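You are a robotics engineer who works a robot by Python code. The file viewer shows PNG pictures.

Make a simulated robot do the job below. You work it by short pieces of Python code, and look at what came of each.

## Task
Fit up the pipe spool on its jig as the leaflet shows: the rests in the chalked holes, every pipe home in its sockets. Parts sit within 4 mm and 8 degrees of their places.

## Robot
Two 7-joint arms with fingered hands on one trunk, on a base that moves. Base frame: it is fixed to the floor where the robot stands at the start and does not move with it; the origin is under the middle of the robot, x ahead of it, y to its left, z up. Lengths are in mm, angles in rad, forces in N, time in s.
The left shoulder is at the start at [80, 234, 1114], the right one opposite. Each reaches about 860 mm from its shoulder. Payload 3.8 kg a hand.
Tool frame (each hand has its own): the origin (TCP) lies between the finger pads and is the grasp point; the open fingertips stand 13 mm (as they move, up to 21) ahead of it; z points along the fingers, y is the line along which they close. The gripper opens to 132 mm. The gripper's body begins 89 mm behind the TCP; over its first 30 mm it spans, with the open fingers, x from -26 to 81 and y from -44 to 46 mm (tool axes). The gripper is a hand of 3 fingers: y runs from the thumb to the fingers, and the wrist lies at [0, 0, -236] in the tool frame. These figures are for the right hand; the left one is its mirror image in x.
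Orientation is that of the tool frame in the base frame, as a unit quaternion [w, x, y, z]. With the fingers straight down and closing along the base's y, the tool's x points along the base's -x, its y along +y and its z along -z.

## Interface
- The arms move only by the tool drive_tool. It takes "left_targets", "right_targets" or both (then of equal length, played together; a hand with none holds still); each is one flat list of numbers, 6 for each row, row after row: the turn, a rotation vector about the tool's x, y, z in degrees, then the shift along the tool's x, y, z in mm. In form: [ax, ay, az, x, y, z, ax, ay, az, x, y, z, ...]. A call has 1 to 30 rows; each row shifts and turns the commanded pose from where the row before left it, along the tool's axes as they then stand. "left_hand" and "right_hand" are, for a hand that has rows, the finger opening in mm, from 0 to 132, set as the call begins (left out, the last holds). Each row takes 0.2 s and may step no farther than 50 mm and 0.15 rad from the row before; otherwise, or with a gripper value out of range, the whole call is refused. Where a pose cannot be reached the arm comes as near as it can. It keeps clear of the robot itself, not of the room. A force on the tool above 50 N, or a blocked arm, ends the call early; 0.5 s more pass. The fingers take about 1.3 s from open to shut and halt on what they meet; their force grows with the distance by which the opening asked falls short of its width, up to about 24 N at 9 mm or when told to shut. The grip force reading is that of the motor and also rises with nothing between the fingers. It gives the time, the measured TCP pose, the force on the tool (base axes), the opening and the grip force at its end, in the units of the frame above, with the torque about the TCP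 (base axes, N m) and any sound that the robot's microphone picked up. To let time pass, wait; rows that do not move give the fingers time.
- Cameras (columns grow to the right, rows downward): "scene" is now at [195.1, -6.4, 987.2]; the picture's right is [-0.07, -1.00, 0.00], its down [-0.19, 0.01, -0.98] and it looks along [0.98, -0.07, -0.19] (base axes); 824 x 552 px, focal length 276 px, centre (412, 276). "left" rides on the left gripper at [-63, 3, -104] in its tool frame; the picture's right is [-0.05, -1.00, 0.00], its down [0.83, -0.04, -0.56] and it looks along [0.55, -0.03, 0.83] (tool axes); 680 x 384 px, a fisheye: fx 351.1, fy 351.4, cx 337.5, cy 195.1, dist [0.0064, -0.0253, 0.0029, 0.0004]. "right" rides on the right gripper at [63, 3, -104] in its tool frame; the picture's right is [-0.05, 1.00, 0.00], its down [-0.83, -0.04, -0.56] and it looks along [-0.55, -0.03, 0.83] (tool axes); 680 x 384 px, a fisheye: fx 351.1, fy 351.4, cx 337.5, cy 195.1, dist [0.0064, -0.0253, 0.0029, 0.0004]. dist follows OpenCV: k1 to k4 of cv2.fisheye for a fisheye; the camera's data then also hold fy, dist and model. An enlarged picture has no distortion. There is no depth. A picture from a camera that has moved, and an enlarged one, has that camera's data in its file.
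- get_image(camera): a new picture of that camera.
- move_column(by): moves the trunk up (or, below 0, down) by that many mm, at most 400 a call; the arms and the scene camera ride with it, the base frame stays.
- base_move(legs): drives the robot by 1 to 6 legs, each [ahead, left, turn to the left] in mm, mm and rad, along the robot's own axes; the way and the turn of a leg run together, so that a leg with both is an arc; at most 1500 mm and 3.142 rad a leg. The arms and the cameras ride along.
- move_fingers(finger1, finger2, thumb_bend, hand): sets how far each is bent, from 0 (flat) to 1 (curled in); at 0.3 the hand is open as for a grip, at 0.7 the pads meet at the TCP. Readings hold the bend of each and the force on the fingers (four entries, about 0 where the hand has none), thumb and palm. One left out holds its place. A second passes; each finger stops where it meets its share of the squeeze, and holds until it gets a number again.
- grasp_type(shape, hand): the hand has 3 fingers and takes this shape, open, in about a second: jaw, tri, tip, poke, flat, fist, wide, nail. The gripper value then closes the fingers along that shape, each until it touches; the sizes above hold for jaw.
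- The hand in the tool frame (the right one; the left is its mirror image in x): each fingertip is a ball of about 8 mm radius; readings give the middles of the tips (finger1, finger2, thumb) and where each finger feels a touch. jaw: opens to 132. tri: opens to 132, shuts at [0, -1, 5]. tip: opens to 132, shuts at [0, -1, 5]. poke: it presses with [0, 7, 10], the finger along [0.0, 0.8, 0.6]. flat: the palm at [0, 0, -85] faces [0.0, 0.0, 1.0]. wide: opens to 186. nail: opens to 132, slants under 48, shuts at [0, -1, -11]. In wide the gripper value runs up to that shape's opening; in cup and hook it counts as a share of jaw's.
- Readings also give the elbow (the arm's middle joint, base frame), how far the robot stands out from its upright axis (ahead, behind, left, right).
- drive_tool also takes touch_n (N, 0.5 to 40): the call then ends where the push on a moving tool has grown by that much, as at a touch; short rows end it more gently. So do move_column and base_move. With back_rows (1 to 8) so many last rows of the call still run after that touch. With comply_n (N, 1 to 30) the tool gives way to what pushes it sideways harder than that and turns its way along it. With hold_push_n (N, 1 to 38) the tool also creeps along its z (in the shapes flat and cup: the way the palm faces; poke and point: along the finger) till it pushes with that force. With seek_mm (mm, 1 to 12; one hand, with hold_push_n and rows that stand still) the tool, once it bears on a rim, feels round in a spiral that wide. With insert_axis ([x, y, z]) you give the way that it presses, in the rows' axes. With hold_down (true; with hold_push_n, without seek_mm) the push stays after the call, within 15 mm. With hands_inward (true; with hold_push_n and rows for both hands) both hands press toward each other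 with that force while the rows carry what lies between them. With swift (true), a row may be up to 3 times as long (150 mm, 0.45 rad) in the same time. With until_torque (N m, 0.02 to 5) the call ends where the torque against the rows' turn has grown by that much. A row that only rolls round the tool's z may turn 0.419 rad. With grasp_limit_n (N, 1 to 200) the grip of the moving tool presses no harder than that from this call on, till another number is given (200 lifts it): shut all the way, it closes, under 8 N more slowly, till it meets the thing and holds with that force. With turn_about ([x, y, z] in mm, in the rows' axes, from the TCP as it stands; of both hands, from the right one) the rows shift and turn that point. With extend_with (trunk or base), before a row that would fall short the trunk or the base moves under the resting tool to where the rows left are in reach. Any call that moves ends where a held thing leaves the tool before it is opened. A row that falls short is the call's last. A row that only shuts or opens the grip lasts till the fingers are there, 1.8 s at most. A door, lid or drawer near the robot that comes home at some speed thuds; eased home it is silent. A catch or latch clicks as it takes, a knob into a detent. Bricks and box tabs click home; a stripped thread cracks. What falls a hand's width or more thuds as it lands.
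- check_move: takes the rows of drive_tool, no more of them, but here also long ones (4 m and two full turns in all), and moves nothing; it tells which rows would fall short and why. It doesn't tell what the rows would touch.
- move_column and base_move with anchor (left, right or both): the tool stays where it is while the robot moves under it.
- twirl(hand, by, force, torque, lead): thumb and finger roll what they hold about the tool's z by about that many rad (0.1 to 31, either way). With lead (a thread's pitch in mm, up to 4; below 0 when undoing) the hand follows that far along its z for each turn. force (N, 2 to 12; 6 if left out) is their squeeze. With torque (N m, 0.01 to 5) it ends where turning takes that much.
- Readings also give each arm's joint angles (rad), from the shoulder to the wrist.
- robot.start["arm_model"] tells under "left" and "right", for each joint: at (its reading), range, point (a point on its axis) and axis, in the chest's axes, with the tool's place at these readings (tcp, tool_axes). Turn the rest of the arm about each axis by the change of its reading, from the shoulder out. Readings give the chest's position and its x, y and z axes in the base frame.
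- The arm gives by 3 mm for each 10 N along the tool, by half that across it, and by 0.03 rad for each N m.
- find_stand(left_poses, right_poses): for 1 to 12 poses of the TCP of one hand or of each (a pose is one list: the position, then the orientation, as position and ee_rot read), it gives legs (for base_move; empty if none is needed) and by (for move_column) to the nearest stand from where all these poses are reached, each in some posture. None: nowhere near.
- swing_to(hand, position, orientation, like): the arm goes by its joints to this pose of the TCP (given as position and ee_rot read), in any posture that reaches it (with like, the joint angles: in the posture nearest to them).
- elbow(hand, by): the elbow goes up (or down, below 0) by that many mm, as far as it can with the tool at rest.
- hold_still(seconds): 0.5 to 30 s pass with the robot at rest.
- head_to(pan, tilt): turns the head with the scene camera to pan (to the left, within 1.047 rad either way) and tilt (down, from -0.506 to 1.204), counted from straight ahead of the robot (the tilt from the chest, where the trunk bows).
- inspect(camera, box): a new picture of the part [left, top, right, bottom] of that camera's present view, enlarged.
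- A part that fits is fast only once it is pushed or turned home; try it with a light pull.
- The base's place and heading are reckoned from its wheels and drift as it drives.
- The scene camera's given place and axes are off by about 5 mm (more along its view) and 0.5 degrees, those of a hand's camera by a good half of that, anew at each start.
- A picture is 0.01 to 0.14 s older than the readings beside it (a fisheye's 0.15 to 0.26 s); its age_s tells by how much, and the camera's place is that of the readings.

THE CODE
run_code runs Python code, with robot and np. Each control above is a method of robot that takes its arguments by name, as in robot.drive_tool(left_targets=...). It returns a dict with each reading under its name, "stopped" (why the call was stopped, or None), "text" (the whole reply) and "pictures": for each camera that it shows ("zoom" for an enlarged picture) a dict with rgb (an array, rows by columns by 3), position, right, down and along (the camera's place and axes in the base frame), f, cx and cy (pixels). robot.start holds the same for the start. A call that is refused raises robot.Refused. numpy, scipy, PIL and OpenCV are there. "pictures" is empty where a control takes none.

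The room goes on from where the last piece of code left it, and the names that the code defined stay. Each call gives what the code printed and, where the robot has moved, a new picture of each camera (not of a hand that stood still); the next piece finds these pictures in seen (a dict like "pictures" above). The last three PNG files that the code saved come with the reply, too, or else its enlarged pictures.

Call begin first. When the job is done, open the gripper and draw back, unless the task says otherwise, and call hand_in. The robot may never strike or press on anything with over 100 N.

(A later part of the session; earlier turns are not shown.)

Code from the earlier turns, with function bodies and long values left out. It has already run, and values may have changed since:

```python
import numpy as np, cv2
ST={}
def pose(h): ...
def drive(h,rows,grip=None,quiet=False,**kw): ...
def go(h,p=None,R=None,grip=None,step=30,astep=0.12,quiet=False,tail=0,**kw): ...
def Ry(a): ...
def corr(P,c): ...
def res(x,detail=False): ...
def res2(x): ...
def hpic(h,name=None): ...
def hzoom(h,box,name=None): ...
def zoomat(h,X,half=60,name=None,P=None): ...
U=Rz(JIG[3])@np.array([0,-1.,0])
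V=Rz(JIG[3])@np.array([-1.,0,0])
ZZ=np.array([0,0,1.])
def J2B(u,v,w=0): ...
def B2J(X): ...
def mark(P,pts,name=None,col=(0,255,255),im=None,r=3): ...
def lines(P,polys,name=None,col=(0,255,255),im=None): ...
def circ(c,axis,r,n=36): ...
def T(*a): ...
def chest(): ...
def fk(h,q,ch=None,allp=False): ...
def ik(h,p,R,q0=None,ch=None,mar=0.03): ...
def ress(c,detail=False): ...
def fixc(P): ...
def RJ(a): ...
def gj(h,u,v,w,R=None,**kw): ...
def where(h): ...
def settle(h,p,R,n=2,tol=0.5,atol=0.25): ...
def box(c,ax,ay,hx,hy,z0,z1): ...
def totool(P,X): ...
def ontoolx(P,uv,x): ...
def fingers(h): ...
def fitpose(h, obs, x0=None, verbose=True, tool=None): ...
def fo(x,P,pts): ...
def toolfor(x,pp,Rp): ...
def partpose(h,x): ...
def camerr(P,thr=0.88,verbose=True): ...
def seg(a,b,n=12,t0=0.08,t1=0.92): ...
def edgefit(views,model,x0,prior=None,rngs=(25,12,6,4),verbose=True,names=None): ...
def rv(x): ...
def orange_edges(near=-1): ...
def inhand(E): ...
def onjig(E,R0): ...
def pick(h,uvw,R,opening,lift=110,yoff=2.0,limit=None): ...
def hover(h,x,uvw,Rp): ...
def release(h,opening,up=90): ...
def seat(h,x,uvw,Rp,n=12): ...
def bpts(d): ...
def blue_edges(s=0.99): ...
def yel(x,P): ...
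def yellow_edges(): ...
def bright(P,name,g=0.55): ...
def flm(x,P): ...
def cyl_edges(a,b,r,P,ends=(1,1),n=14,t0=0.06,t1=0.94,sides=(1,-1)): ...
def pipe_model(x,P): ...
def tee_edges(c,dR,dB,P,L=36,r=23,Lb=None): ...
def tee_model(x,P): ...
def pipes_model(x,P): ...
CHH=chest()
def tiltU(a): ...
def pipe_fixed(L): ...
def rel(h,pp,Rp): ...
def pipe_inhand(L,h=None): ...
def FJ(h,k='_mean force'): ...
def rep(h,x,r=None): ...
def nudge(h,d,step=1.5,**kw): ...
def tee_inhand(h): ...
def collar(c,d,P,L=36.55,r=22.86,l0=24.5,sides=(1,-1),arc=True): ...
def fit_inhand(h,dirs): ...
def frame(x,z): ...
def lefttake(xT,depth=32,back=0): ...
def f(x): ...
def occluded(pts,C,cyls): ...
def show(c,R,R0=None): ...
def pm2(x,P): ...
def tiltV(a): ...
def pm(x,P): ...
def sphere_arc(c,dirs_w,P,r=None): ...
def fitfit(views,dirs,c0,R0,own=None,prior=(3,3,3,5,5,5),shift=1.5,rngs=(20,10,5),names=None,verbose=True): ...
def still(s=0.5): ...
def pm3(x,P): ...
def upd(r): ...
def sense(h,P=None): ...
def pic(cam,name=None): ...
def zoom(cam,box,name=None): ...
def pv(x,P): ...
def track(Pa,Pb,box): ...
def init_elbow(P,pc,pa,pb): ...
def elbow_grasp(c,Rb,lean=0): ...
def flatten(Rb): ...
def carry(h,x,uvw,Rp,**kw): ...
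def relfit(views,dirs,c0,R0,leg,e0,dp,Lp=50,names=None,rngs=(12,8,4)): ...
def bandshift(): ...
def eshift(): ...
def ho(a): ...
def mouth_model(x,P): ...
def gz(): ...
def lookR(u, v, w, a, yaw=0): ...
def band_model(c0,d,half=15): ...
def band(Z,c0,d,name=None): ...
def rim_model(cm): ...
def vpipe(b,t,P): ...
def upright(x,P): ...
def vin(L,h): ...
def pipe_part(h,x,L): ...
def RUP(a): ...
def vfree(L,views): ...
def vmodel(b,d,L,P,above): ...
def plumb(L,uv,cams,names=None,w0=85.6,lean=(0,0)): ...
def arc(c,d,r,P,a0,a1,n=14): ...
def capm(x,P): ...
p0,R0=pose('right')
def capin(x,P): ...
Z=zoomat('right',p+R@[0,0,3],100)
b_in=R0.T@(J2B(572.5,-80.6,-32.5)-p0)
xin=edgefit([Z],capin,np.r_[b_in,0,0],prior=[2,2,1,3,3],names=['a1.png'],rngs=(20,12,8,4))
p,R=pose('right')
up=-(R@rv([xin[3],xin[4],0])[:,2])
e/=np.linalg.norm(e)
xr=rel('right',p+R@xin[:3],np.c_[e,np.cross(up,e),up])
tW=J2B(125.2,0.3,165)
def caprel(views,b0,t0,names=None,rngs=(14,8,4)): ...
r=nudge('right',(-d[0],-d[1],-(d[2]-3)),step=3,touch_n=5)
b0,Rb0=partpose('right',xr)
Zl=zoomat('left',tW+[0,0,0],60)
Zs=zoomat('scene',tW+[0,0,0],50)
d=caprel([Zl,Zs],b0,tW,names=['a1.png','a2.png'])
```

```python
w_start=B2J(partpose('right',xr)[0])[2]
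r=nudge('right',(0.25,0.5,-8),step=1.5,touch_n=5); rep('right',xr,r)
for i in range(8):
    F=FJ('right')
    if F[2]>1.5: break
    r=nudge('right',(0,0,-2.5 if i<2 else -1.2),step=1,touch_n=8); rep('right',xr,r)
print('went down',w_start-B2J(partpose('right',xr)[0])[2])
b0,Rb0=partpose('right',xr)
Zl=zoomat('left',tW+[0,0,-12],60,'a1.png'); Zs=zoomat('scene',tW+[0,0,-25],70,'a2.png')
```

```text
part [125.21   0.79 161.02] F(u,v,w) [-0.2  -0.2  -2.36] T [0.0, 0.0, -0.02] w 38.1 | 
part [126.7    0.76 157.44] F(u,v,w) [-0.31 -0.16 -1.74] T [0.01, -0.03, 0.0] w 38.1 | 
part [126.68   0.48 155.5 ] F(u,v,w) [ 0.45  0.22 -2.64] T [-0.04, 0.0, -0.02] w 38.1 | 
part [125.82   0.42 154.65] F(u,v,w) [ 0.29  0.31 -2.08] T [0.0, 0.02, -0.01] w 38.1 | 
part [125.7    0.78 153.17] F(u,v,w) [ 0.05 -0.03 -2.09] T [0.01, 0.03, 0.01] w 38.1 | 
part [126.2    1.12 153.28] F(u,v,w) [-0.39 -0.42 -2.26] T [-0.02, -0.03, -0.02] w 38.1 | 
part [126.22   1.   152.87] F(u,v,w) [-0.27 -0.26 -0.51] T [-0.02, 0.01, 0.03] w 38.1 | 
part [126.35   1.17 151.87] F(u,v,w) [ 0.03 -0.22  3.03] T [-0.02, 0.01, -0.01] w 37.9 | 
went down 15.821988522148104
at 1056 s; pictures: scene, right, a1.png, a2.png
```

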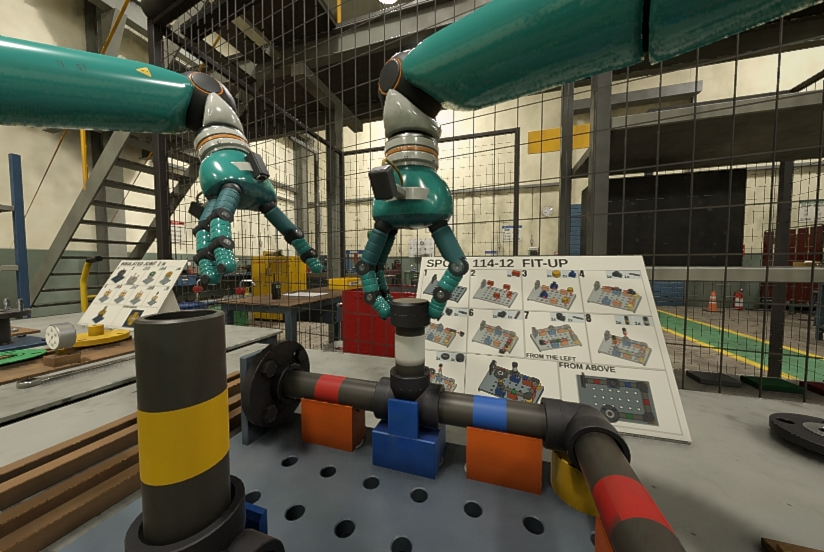

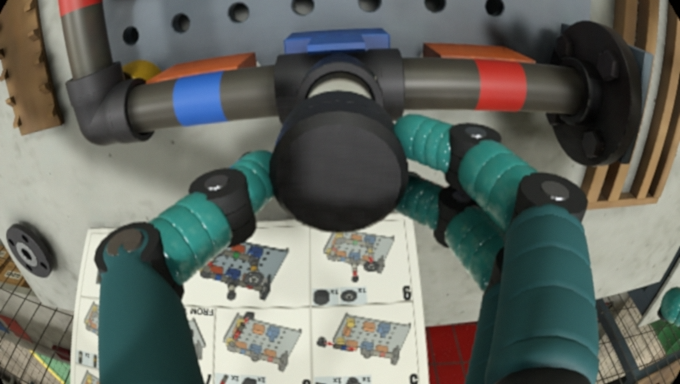

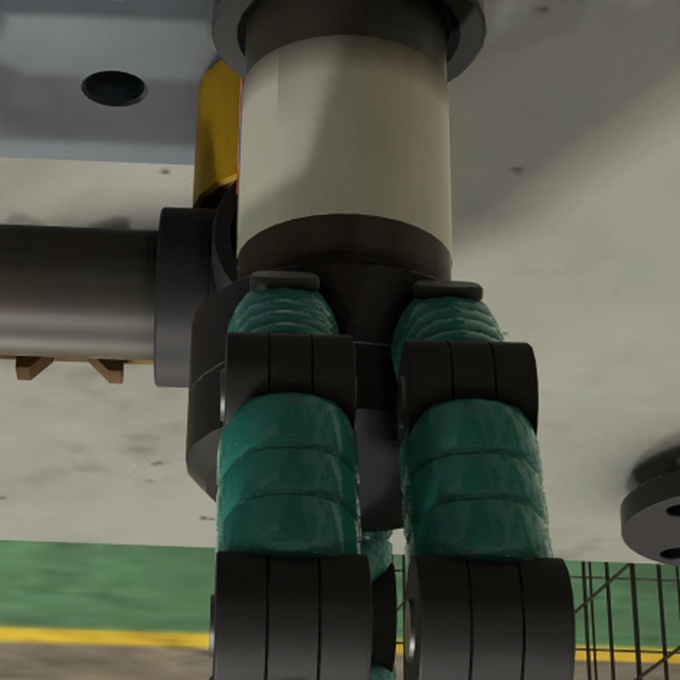

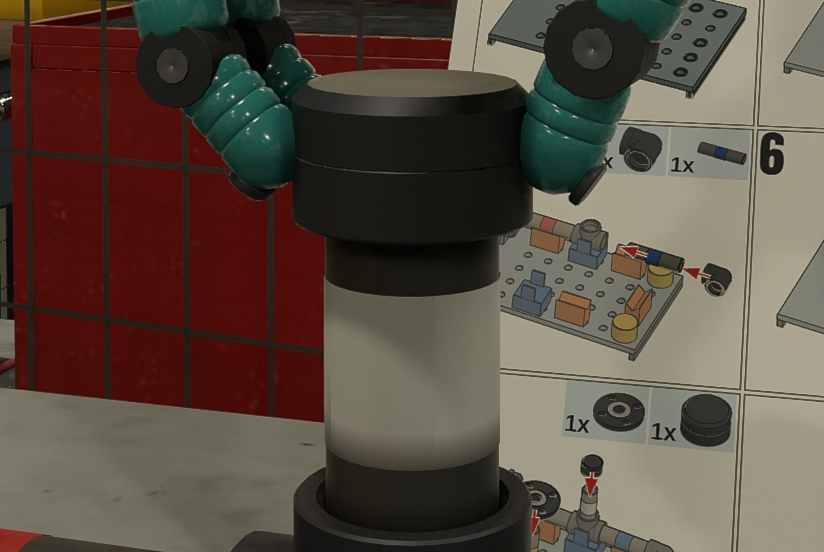

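```python
r=nudge('right',(0,0,0.6),step=1); rep('right',xr,r)
upd(robot.move_fingers(finger1=0.48,finger2=0.48,thumb_bend=0.48,hand='right')); still(0.5); fingers('right')
nudge('right',(0,0,30),step=10); nudge('right',(0,3,15),step=20)
gj('right',260,30,220,RJ(0),quiet=True); still(0.5)
x=plumb(80,(125,0),[('left',70),('scene',70)],['a1.png','a2.png'])
gj('left',-170,110,270,RJ(90),quiet=True)
gj('right',560,-20,220,RJ(-15),quiet=True,grip=132)
upd(robot.head_to(pan=-0.6,tilt=0.0))
r=upd(robot.move_column(by=-74)); print(r['stopped'],ST['chest position'])
ch=(np.array(ST['chest position']),np.array(ST['chest axes']).T)
for lean in (0,4,7,10,13):
    R=RJ(-15)@Ry(-lean); print(lean,[(round(float(q[3]),2),round(float(e),2)) for q,e in [ik('right',J2B(646.6,-213.3,w),R,ch=ch) for w in (-11,40)]])
```

```text
part [125.96   0.76 151.61] F(u,v,w) [-0.28 -0.71  2.59] T [-0.05, 0.01, -0.02] w 37.9 | 
  bend [0.48, 0.47, 0.47] ff [0.1, 0.1, 0.0, 0.1, 0.1, 0.0] tips [[12.1, 44.6, 4.7], [-11.7, 44.8, 6.0], [-0.1, -45.8, 3.6]]
foot [125.11  -0.3   85.28] lean deg to +u,+v [-0.08  0.28] top at [125.    0.1] shifts [ 0.48  0.38 -0.03 -2.35 -0.41 -0.01]
None [29.9, 0.9, 1106.2]
0 [(0.19, 3.34), (0.19, 4.92)]
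4 [(0.57, 0.02), (0.53, 0.03)]
7 [(0.74, 0.01), (0.71, 0.02)]
10 [(0.87, 0.01), (0.84, 0.01)]
13 [(0.97, 0.01), (0.96, 0.01)]
at 1069 s; pictures: scene, right, left, a1.png, a2.png
```

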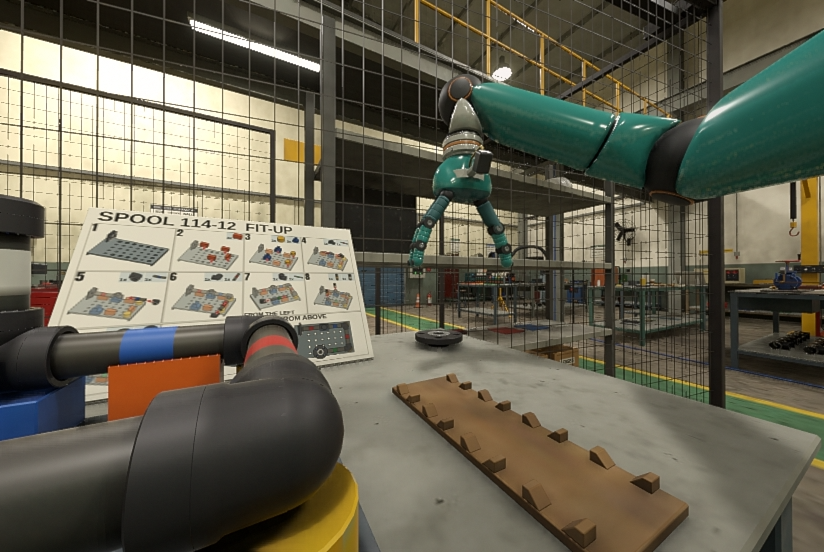

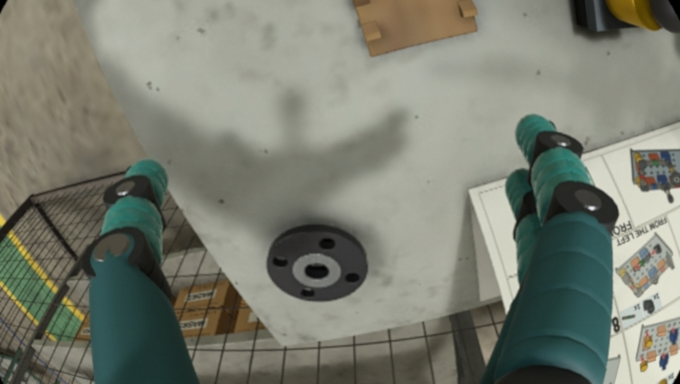

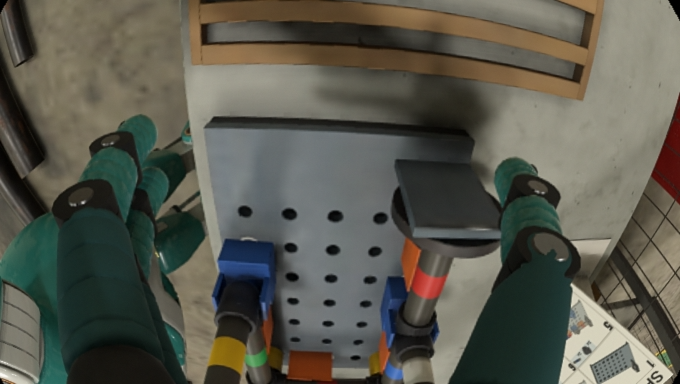

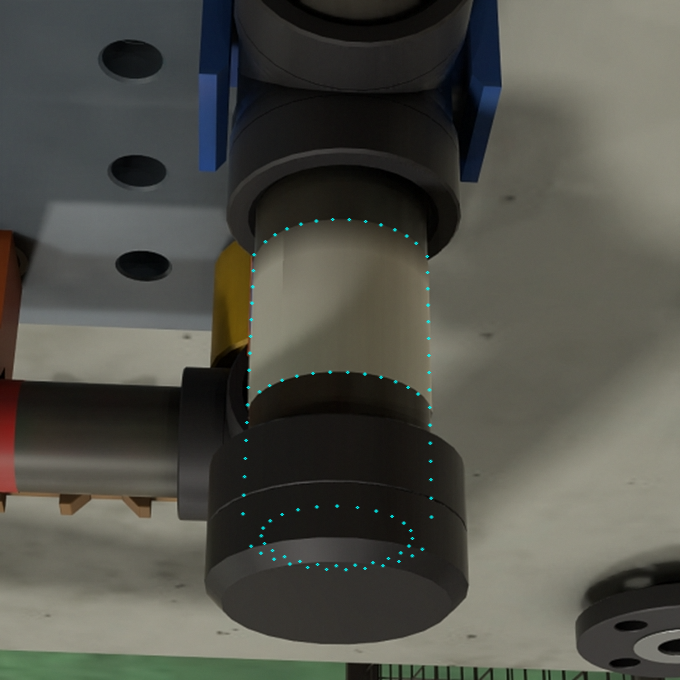

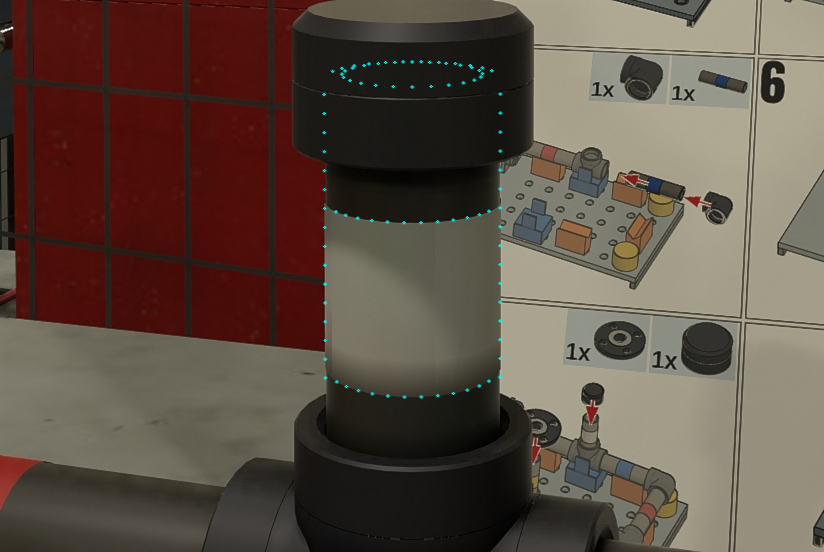

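```python
Rg=RJ(-15)@Ry(-5)
gj('right',630,-170,90,Rg,quiet=True); gj('right',646,-210,45,Rg,quiet=True,step=15); still(0.5); where('right'); print(ST['right_joint angles'])
def ring(c,d,r,n=24):
    e=np.cross(d,[0.3,0.9,0.1]); e/=np.linalg.norm(e); f=np.cross(d,e); a=np.linspace(0,2*np.pi,n+1)[:-1]; return c+r*(np.cos(a)[:,None]*e+np.sin(a)[:,None]*f)
FL=dict(R=54.0,bc=39.7,hr=7.9,rf=25.4,rh=1.6,t=12.7)
def flange_edges(c,Rb,P,far=True):
    # c: middle of the disc's upper face; Rb: x toward a bolt hole, z up
    d=Rb[:,2]; E=[]
    for k in range(4): E.append(ring(c+FL['bc']*(np.cos(k*np.pi/2)*Rb[:,0]+np.sin(k*np.pi/2)*Rb[:,1]),d,FL['hr'],12))
    E.append(ring(c+d*FL['rh'],d,FL['rf'],24)); E.append(ring(c+d*FL['rh'],d,13.4,16))
    if far: E.append(arc(c-d*0.5,d,FL['R']-0.2,P,2.0,4.28,16))
    return E
def flfix(x,P):
    return flange_edges(J2B(*x[:3]),frame(U*np.cos(np.radians(x[3]))+V*np.sin(np.radians(x[3])),ZZ),P)
Zf2=zoomat('right',J2B(646.6,-213.3,-8),120); Zfs=zoomat('scene',J2B(646.6,-213.3,-15),36,'a2.png')
xf=edgefit([Zf2],flfix,np.array([646.6,-213.3,-6.5,35.5]),prior=[4,4,3,3],rngs=(20,12,6,4),names=['a1.png']); print(xf)
```

```text
right uvw [ 646.22 -208.6    45.98] yaw -14.91 z [0.0797, -0.0328, -0.9963]
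[1.74, 1.059, -0.948, 0.665, 1.347, -1.662, -1.234]
fit [ 647.61 -212.64   -7.72   35.13] n 108 med 0.51 in2px 0.86
[ 647.61 -212.64   -7.72   35.13]
at 1073 s; pictures: scene, right, a2.png, a1.png
```

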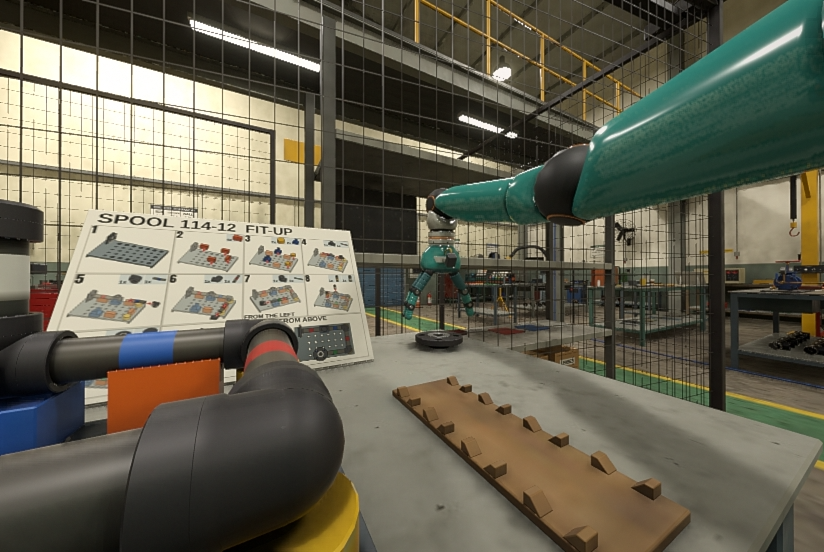

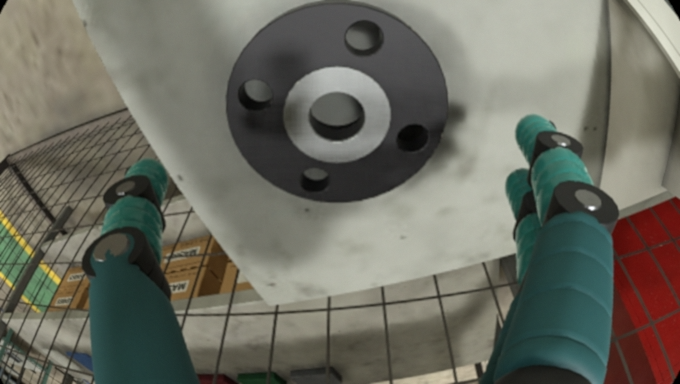

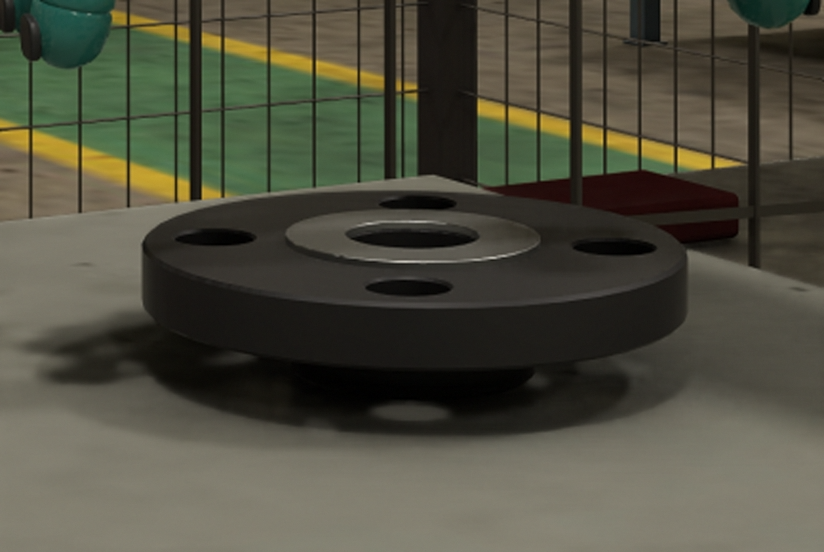

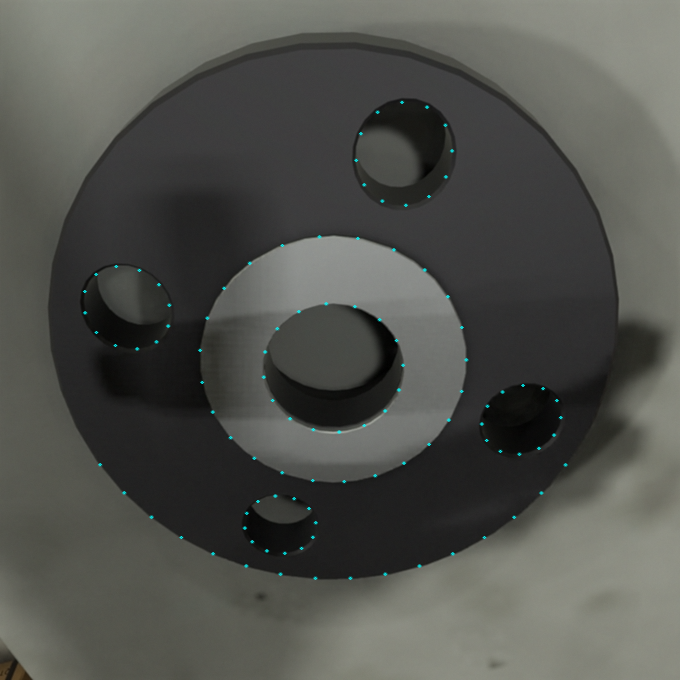

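```python
pg=J2B(xf[0],xf[1],-15.0)-4.6*Rg[:,2]-0.6*Rg[:,1]
r=go('right',pg+[0,0,25],Rg,step=10,touch_n=6,quiet=True); assert not r['stopped']; still(0.5)
r=go('right',pg,Rg,step=6,touch_n=6,quiet=True); assert not r['stopped']; still(0.5)
settle('right',pg,Rg,n=1,tol=0.8,atol=0.5); where('right'); print(B2J(pg),FJ('right'))
Zfs=zoomat('scene',J2B(646.6,-213.3,-5),45,'a2.png')
drive('right',[[0]*6]*2,grip=0); fingers('right')
p0,R0=pose('right')
xr=rel('right',J2B(*xf[:3]),frame(U*np.cos(np.radians(xf[3]))+V*np.sin(np.radians(xf[3])),ZZ))
go('right',p0+[0,0,12],R0,step=3,quiet=True); still(1.0); print(FJ('right'),ST['right_grip_width']); fingers('right'); where('right')
Zfs=zoomat('scene',J2B(646.6,-213.3,-5),45,'a3.png')
```

```text
right uvw [ 647.81 -212.15  -10.5 ] yaw -15.03 z [0.0811, -0.0347, -0.9961]
right uvw [ 647.81 -212.15  -10.5 ] yaw -15.03 z [0.0811, -0.0347, -0.9961]
[ 648.09 -212.1   -10.42] [0.44 0.04 0.08]
right t 1080.5 p [ 662.3 -457.8  882.6] z [0.082, -0.031, -0.996] y [0.354, 0.935, -0.0] F [0.4, 1.1, 0.4] T [-0.1, 0.01, -0.04] w 103.1 gf 24.4 stop: None
  bend [0.39, 0.39, 0.39] ff [10.5, 10.5, 0.0, 0.0, 20.3, 0.0] tips [[12.2, 59.0, 6.1], [-11.7, 58.9, 4.8], [0.0, -59.2, 4.9]]
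[ 0.14  0.23 -7.74] 100.7
  bend [0.39, 0.39, 0.4] ff [11.6, 11.5, 0.0, 0.0, 22.9, 0.0] tips [[12.2, 59.0, 6.1], [-11.7, 58.9, 4.8], [0.4, -58.2, 5.8]]
right uvw [ 648.01 -213.43    0.64] yaw -14.9 z [0.0795, -0.0338, -0.9963]
at 1083 s; pictures: scene, right, a2.png, a3.png
```

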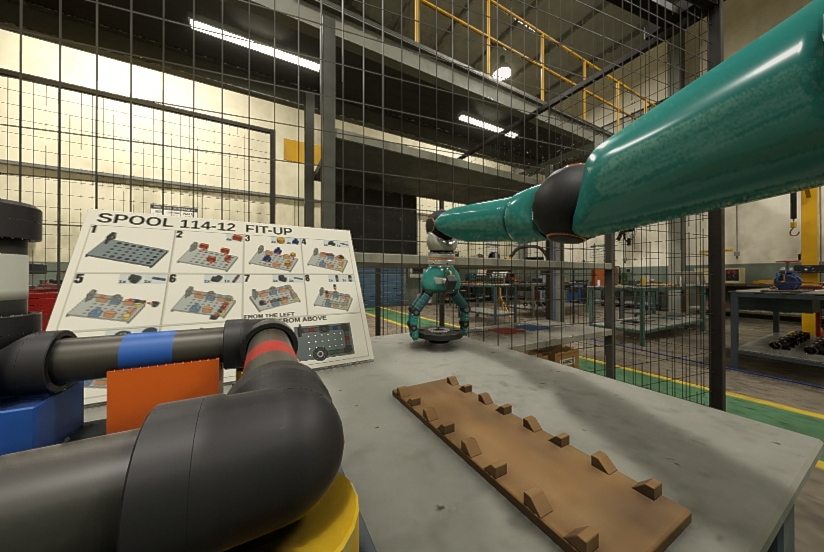

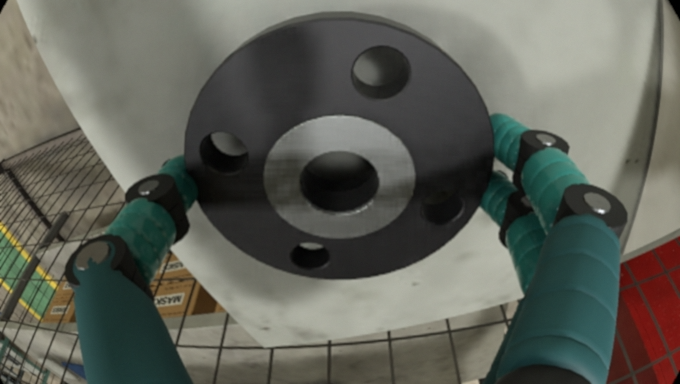

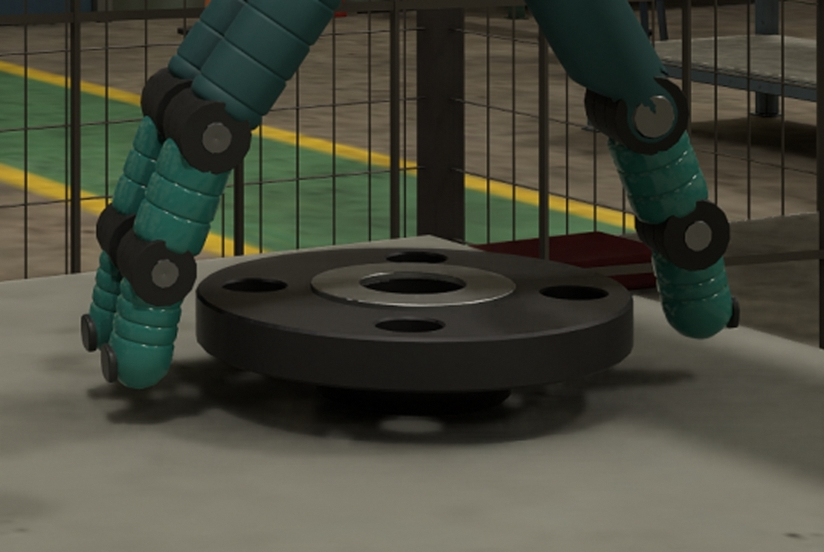

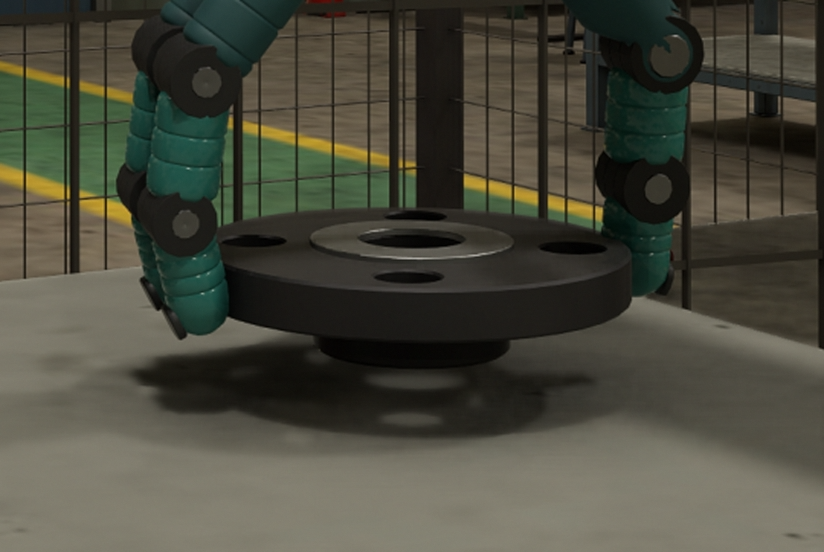

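```python
def flin(name=None):
    global xr
    c0,Rb0=partpose('right',xr); Z=zoomat('right',c0,170)
    def m(x,P): return flange_edges(c0+x[:3],rv(x[3:6])@Rb0,P)
    x=edgefit([Z],m,np.zeros(6),prior=[3,3,3,3,3,3],rngs=(14,8,4),names=[name] if name else None,verbose=False)
    xr=rel('right',c0+x[:3],rv(x[3:6])@Rb0); print('t',ST['clock'],'shift',x,'in hand',xr[:3],'w',ST['right_grip_width'])
flin()
still(4); flin()
still(4); flin('a1.png'); fingers('right')
```

```text
t 1082.9 shift [ 0.9   0.35 -0.82  0.25 -0.48 -0.21] in hand [-1.16  0.59 -2.51] w 100.7
t 1086.9 shift [ 0.07 -0.   -0.1  -0.06 -0.06 -0.03] in hand [-1.21  0.61 -2.41] w 100.7
t 1090.9 shift [-0.04  0.02  0.08  0.01  0.11  0.01] in hand [-1.17  0.62 -2.5 ] w 100.7
  bend [0.39, 0.39, 0.4] ff [11.6, 11.5, 0.0, 0.1, 23.0, 0.1] tips [[12.2, 59.0, 6.1], [-11.7, 58.9, 4.8], [0.4, -58.2, 5.8]]
at 1091 s; pictures: scene, a1.png
```

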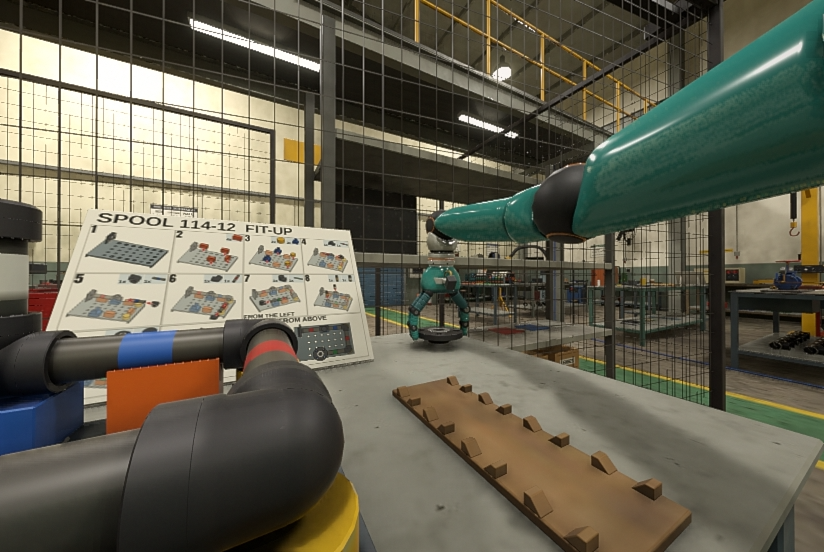

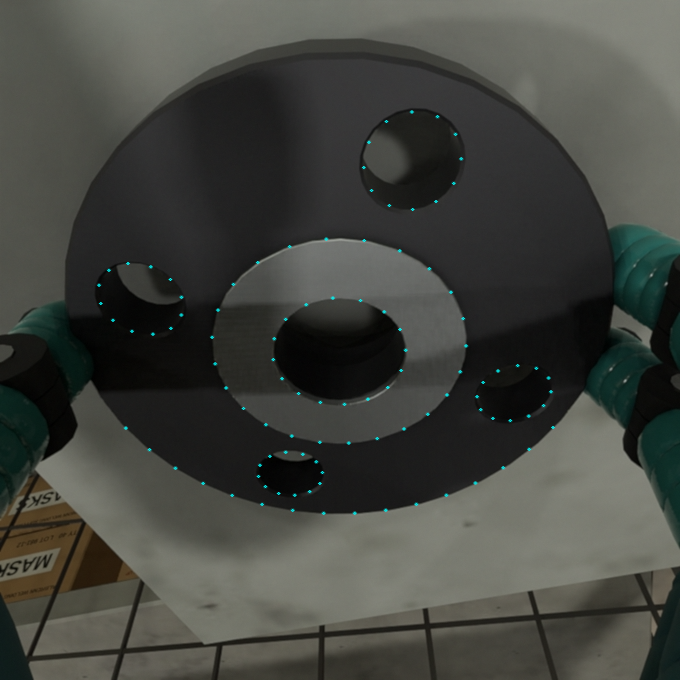

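```python
def RF(th): return frame(U*np.cos(np.radians(th))+V*np.sin(np.radians(th)),ZZ)
for th in (-45,45):
    pt,Rt=toolfor(xr,J2B(75,200,207),RF(th)); print(th,ik('right',pt,Rt,ch=CHH))
carry('right',xr,(630,-170,50),RF(35),step=12); carry('right',xr,(530,0,150),RF(20),step=20,astep=0.08); still(0.5); flin()
r=upd(robot.move_column(by=76)); print(r['stopped'],ST['chest position']); still(0.5); flin()
upd(robot.head_to(pan=0.75,tilt=0.0))
carry('right',xr,(380,110,245),RF(-45),step=20,astep=0.08); still(0.5); flin(); print(ST['right_joint angles'])
carry('right',xr,(160,150,245),RF(-45),step=20); carry('right',xr,(75.1,200.3,243),RF(-45),step=12); still(0.5); flin('a1.png'); print(ST['right_joint angles'])
show(*partpose('right',xr),RF(-45))
```

```text
-45 (array([ 1.91,  0.22, -1.02,  1.58,  1.68, -1.75, -0.83]), 0.0031350405441129417)
45 (array([ 2.02,  0.19, -1.12,  1.49,  1.76, -1.76,  0.71]), 0.007781786168900911)
t 1096.1 shift [ 0.12  0.02 -0.06  0.17 -0.39  0.02] in hand [-1.28  0.65 -2.43] w 100.6
None [-17.2, 0.2, 1183.9]
t 1098.2 shift [ 0.12  0.01 -0.16 -0.09 -0.11  0.07] in hand [-1.39  0.67 -2.27] w 100.6
t 1104.0 shift [-0.    0.23 -0.42  0.1  -0.32  0.09] in hand [-1.55  0.79 -1.83] w 100.6
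[1.662, 1.147, -0.911, 2.016, 1.925, -1.796, -1.285]
t 1110.1 shift [ 0.02  0.04 -0.11 -0.02 -0.03  0.  ] in hand [-1.59  0.8  -1.72] w 100.6
[2.04, 0.278, -1.082, 1.524, 1.838, -1.688, -0.876]
uvw [ 74.83 201.94 243.71] turn about (u,v,w) [-0.14 -0.11  0.11]
at 1110 s; pictures: scene, right, left, a1.png
```

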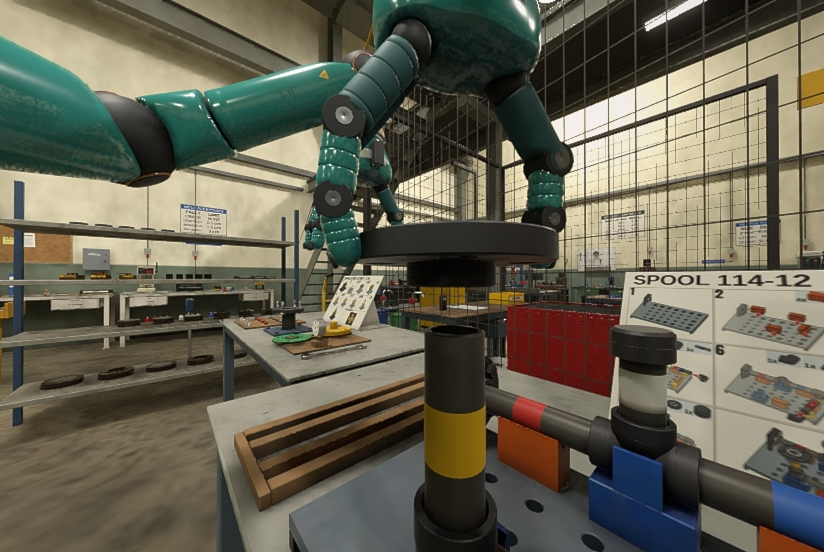

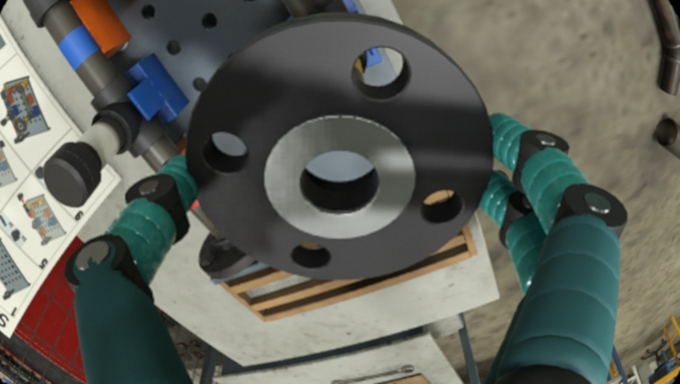

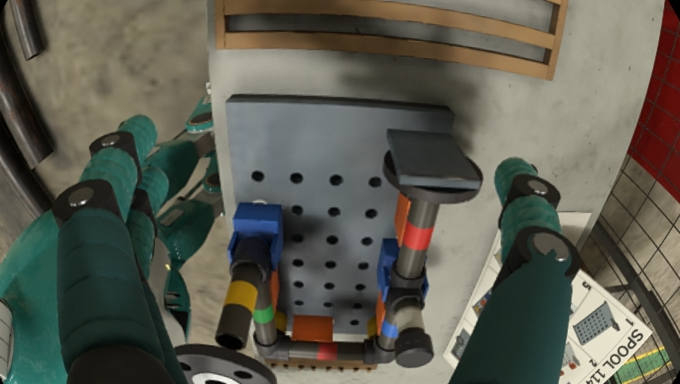

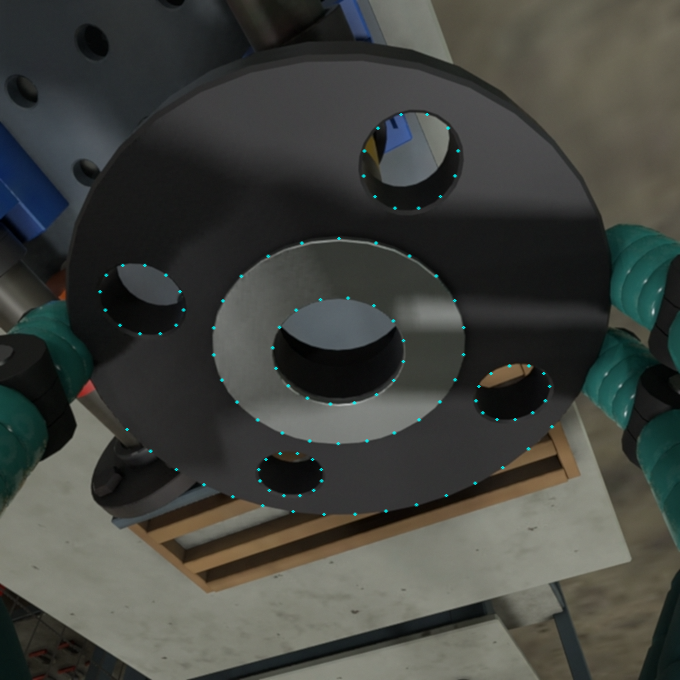

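```python
gj('left',-100,170,175,RJ(90)@Ry(42),quiet=True); where('left'); print(ST['left_joint angles'])
carry('right',xr,(75.1,200.3,230),RF(-45),step=5,touch_n=5); still(0.5)
c0,Rb0=partpose('right',xr); show(c0,Rb0,RF(-45))
tY=J2B(75.1,200.4,194.5)
Zl=zoomat('left',tY+[0,0,3],60,'a1.png'); Zs=zoomat('scene',tY+[0,0,3],100,'a2.png')
print(B2J(Zl['position']),B2J(Zs['position']))
```

```text
left uvw [-98.32 170.05 175.86] yaw 90.16 z [-0.0652, -0.6643, -0.7446]
[0.946, 1.78, -0.834, 1.808, -0.62, 1.353, 0.12]
uvw [ 74.71 200.75 230.08] turn about (u,v,w) [-0.18 -0.31  0.23]
[-215.8   168.93  213.57] [177.05 321.53 226.93]
at 1114 s; pictures: scene, right, left, a1.png, a2.png
```

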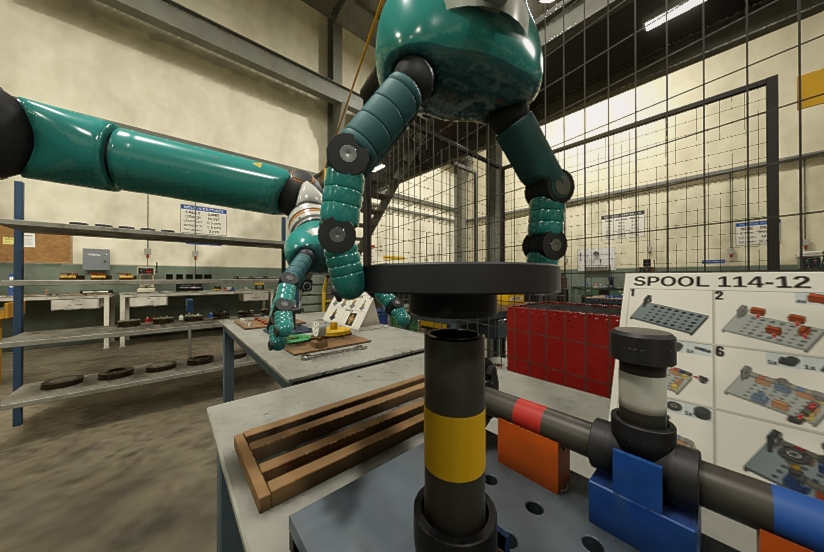

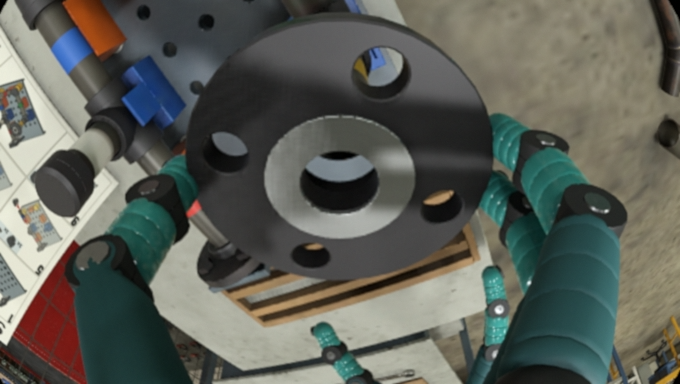

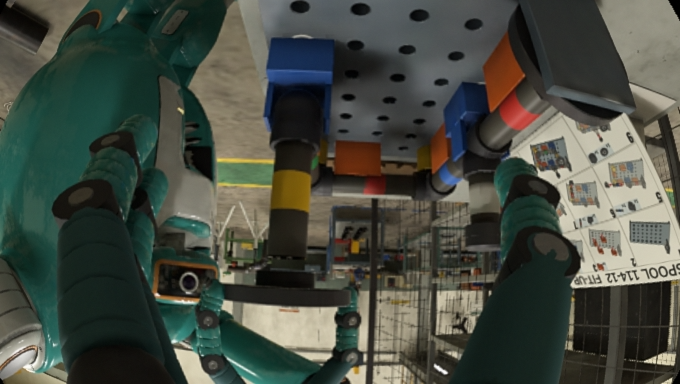

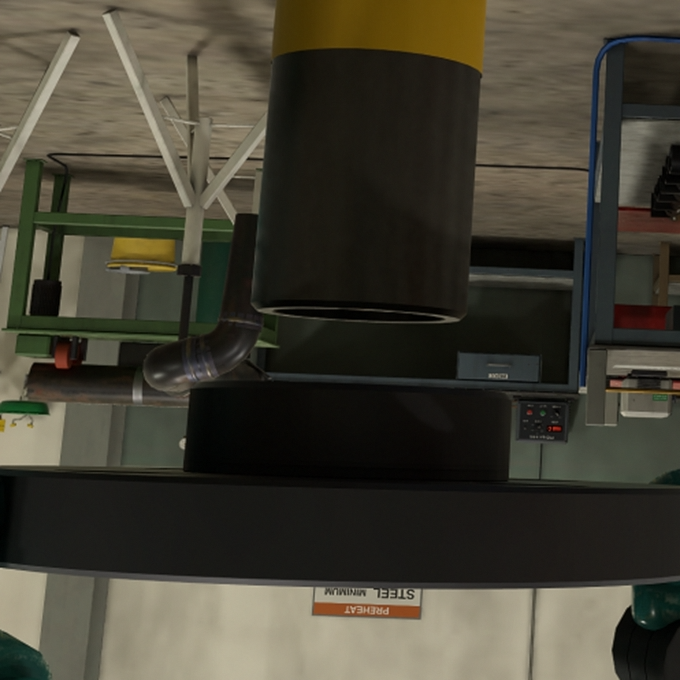

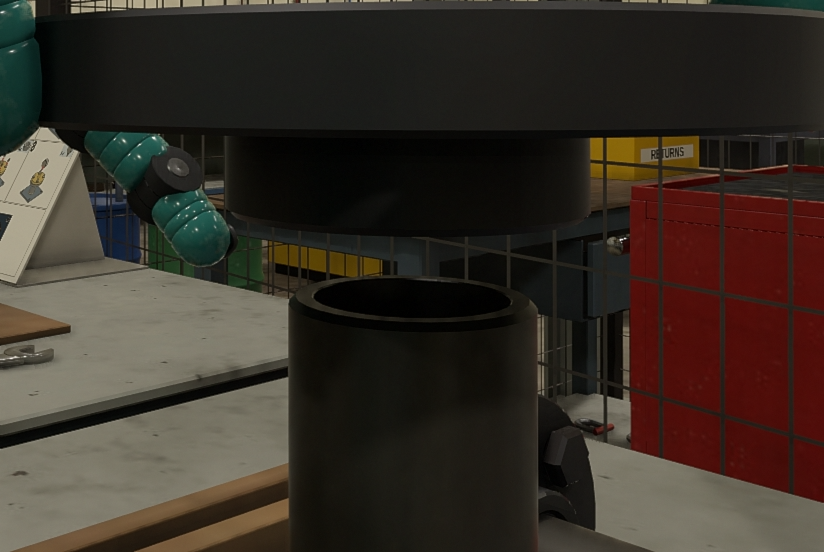

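```python
def hubrel(views,b0,t0,names=None,rngs=(14,8,4)):
    def m(x,P):
        i=[k for k,v in enumerate(views) if v is P][0]; sh=x[6+3*i:9+3*i]
        t=t0+x[:3]+sh; b=b0+x[3:6]+sh
        E=cyl_edges(t-ZZ*39,t-ZZ*(2 if gap>0 else 16),16.7,P,ends=(0,0),n=14)+[arc(t-ZZ*39,ZZ,16.8,P,-1.1,1.1)]
        E+=[arc(b+ZZ*0.3,ZZ,24.6,P,-1.3,1.3,20)]+cyl_edges(b+ZZ*1,b+ZZ*10,24.6,P,ends=(0,0),n=10)
        return E
    gap=(b0-t0)[2]
    x=edgefit(views,m,np.zeros(6+3*len(views)),prior=[3]*6+[1.5]*(3*len(views)),rngs=rngs,names=names,verbose=False)
    d=B2J(b0+x[3:6])-B2J(t0+x[:3]); print('hub mouth minus pipe top',d,'pipe top',B2J(t0+x[:3])); return d
d=hubrel([Zl,Zs],c0-ZZ*25,tY,rngs=(25,14,8,4))
r=nudge('right',(-d[0],-d[1],-(d[2]-3.2)),step=2.5,touch_n=5); rep('right',xr,r)
c0,Rb0=partpose('right',xr)
Zl=zoomat('left',tY+[0,0,-8],60); Zs=zoomat('scene',tY+[0,0,-10],115)
d=hubrel([Zl,Zs],c0-ZZ*25,tY,names=['a1.png','a2.png'],rngs=(25,14,8,4))
```

```text
hub mouth minus pipe top [ 0.16 -0.03  9.53] pipe top [ 76.1  200.98 195.61]
part [ 74.33 200.75 224.43] F(u,v,w) [-0.02 -0.14 -7.77] T [0.0, -0.03, -0.02] w 100.6 | 
hub mouth minus pipe top [-0.95 -0.24  2.07] pipe top [ 76.13 201.14 195.74]
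at 1115 s; pictures: scene, right, a1.png, a2.png
```

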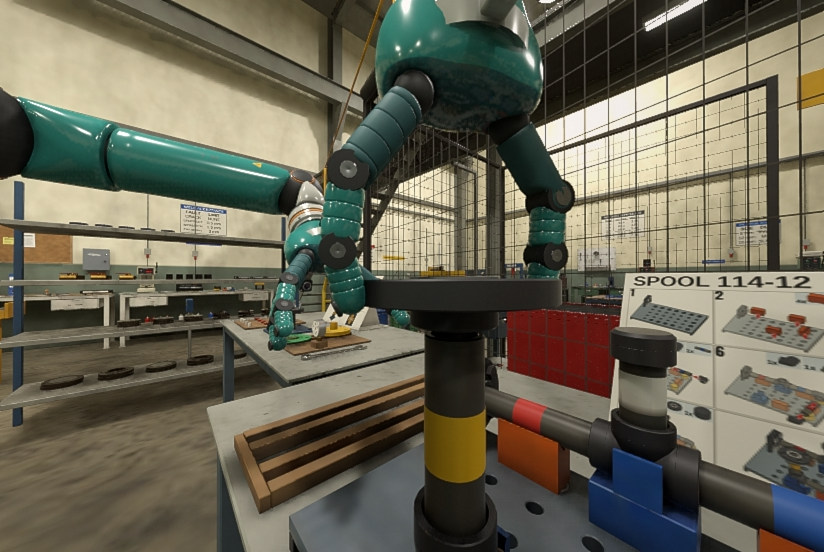

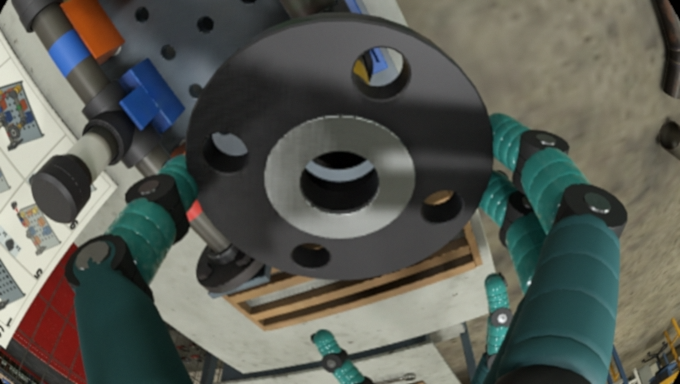

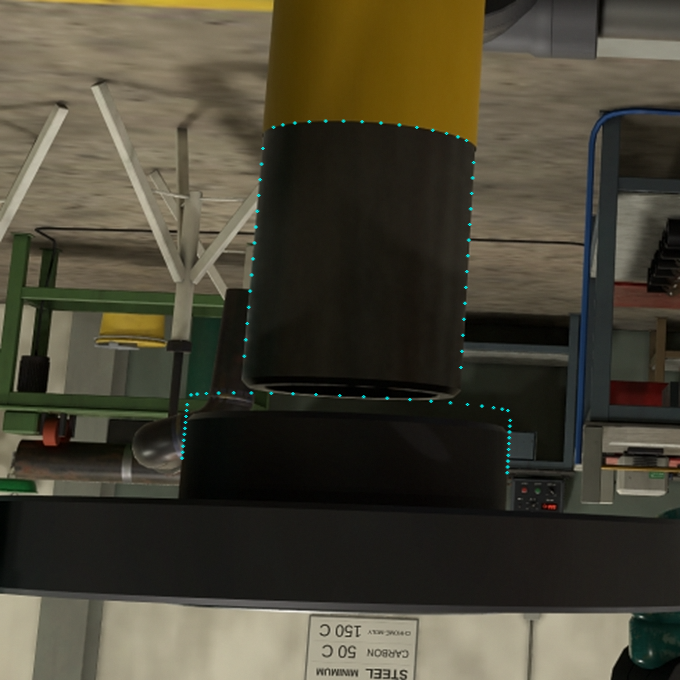

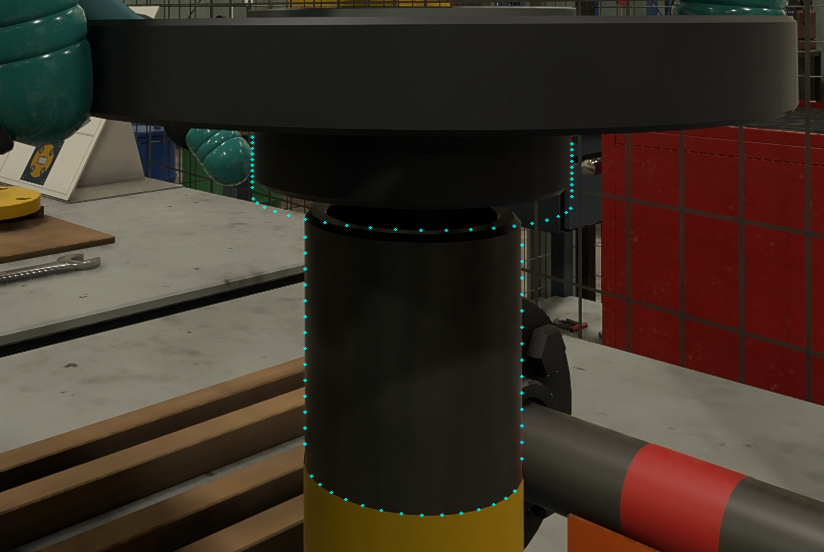

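```python
w_start=B2J(partpose('right',xr)[0])[2]
r=nudge('right',(0.1,0.1,-9),step=1.5,touch_n=5); rep('right',xr,r)
for i in range(10):
    F=FJ('right')
    if F[2]>-0.5: break
    du=float(np.clip(0.3*F[0],-0.3,0.3)) if abs(F[0])>0.7 else 0; dv=float(np.clip(0.3*F[1],-0.3,0.3)) if abs(F[1])>0.7 else 0
    r=nudge('right',(du,dv,-2.5 if i<2 else -1.2),step=1,touch_n=10); rep('right',xr,r)
print('went down',w_start-B2J(partpose('right',xr)[0])[2])
Zl=zoomat('left',tY+[0,0,-12],70,'a1.png'); Zs=zoomat('scene',tY+[0,0,-15],130,'a2.png')
```

```text
part [ 74.43 199.5  214.59] F(u,v,w) [ 0.62  0.39 -7.56] T [-0.02, 0.0, -0.01] w 100.6 | 
part [ 74.81 200.63 213.36] F(u,v,w) [-0.04  0.07 -8.33] T [-0.01, 0.0, 0.0] w 100.6 | 
part [ 73.62 199.74 209.69] F(u,v,w) [-0.15  0.23 -7.64] T [-0.02, 0.02, 0.02] w 100.6 | 
part [ 75.88 200.63 209.53] F(u,v,w) [-0.06 -0.1  -8.13] T [-0.02, -0.02, 0.0] w 100.6 | 
part [ 75.61 198.91 207.12] F(u,v,w) [-0.34  0.12 -8.12] T [-0.01, -0.01, 0.01] w 100.6 | 
part [ 74.56 200.46 206.48] F(u,v,w) [-0.28  0.21 -7.47] T [-0.03, 0.05, 0.0] w 100.6 | 
part [ 74.4  200.27 206.14] F(u,v,w) [-0.23  0.41 -4.04] T [-0.01, 0.01, -0.01] w 100.6 | 
part [ 74.56 199.26 206.95] F(u,v,w) [ 0.07  0.11 -0.14] T [0.02, -0.01, 0.03] w 100.5 | 
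went down 17.4747201790492
at 1127 s; pictures: scene, right, a1.png, a2.png
```

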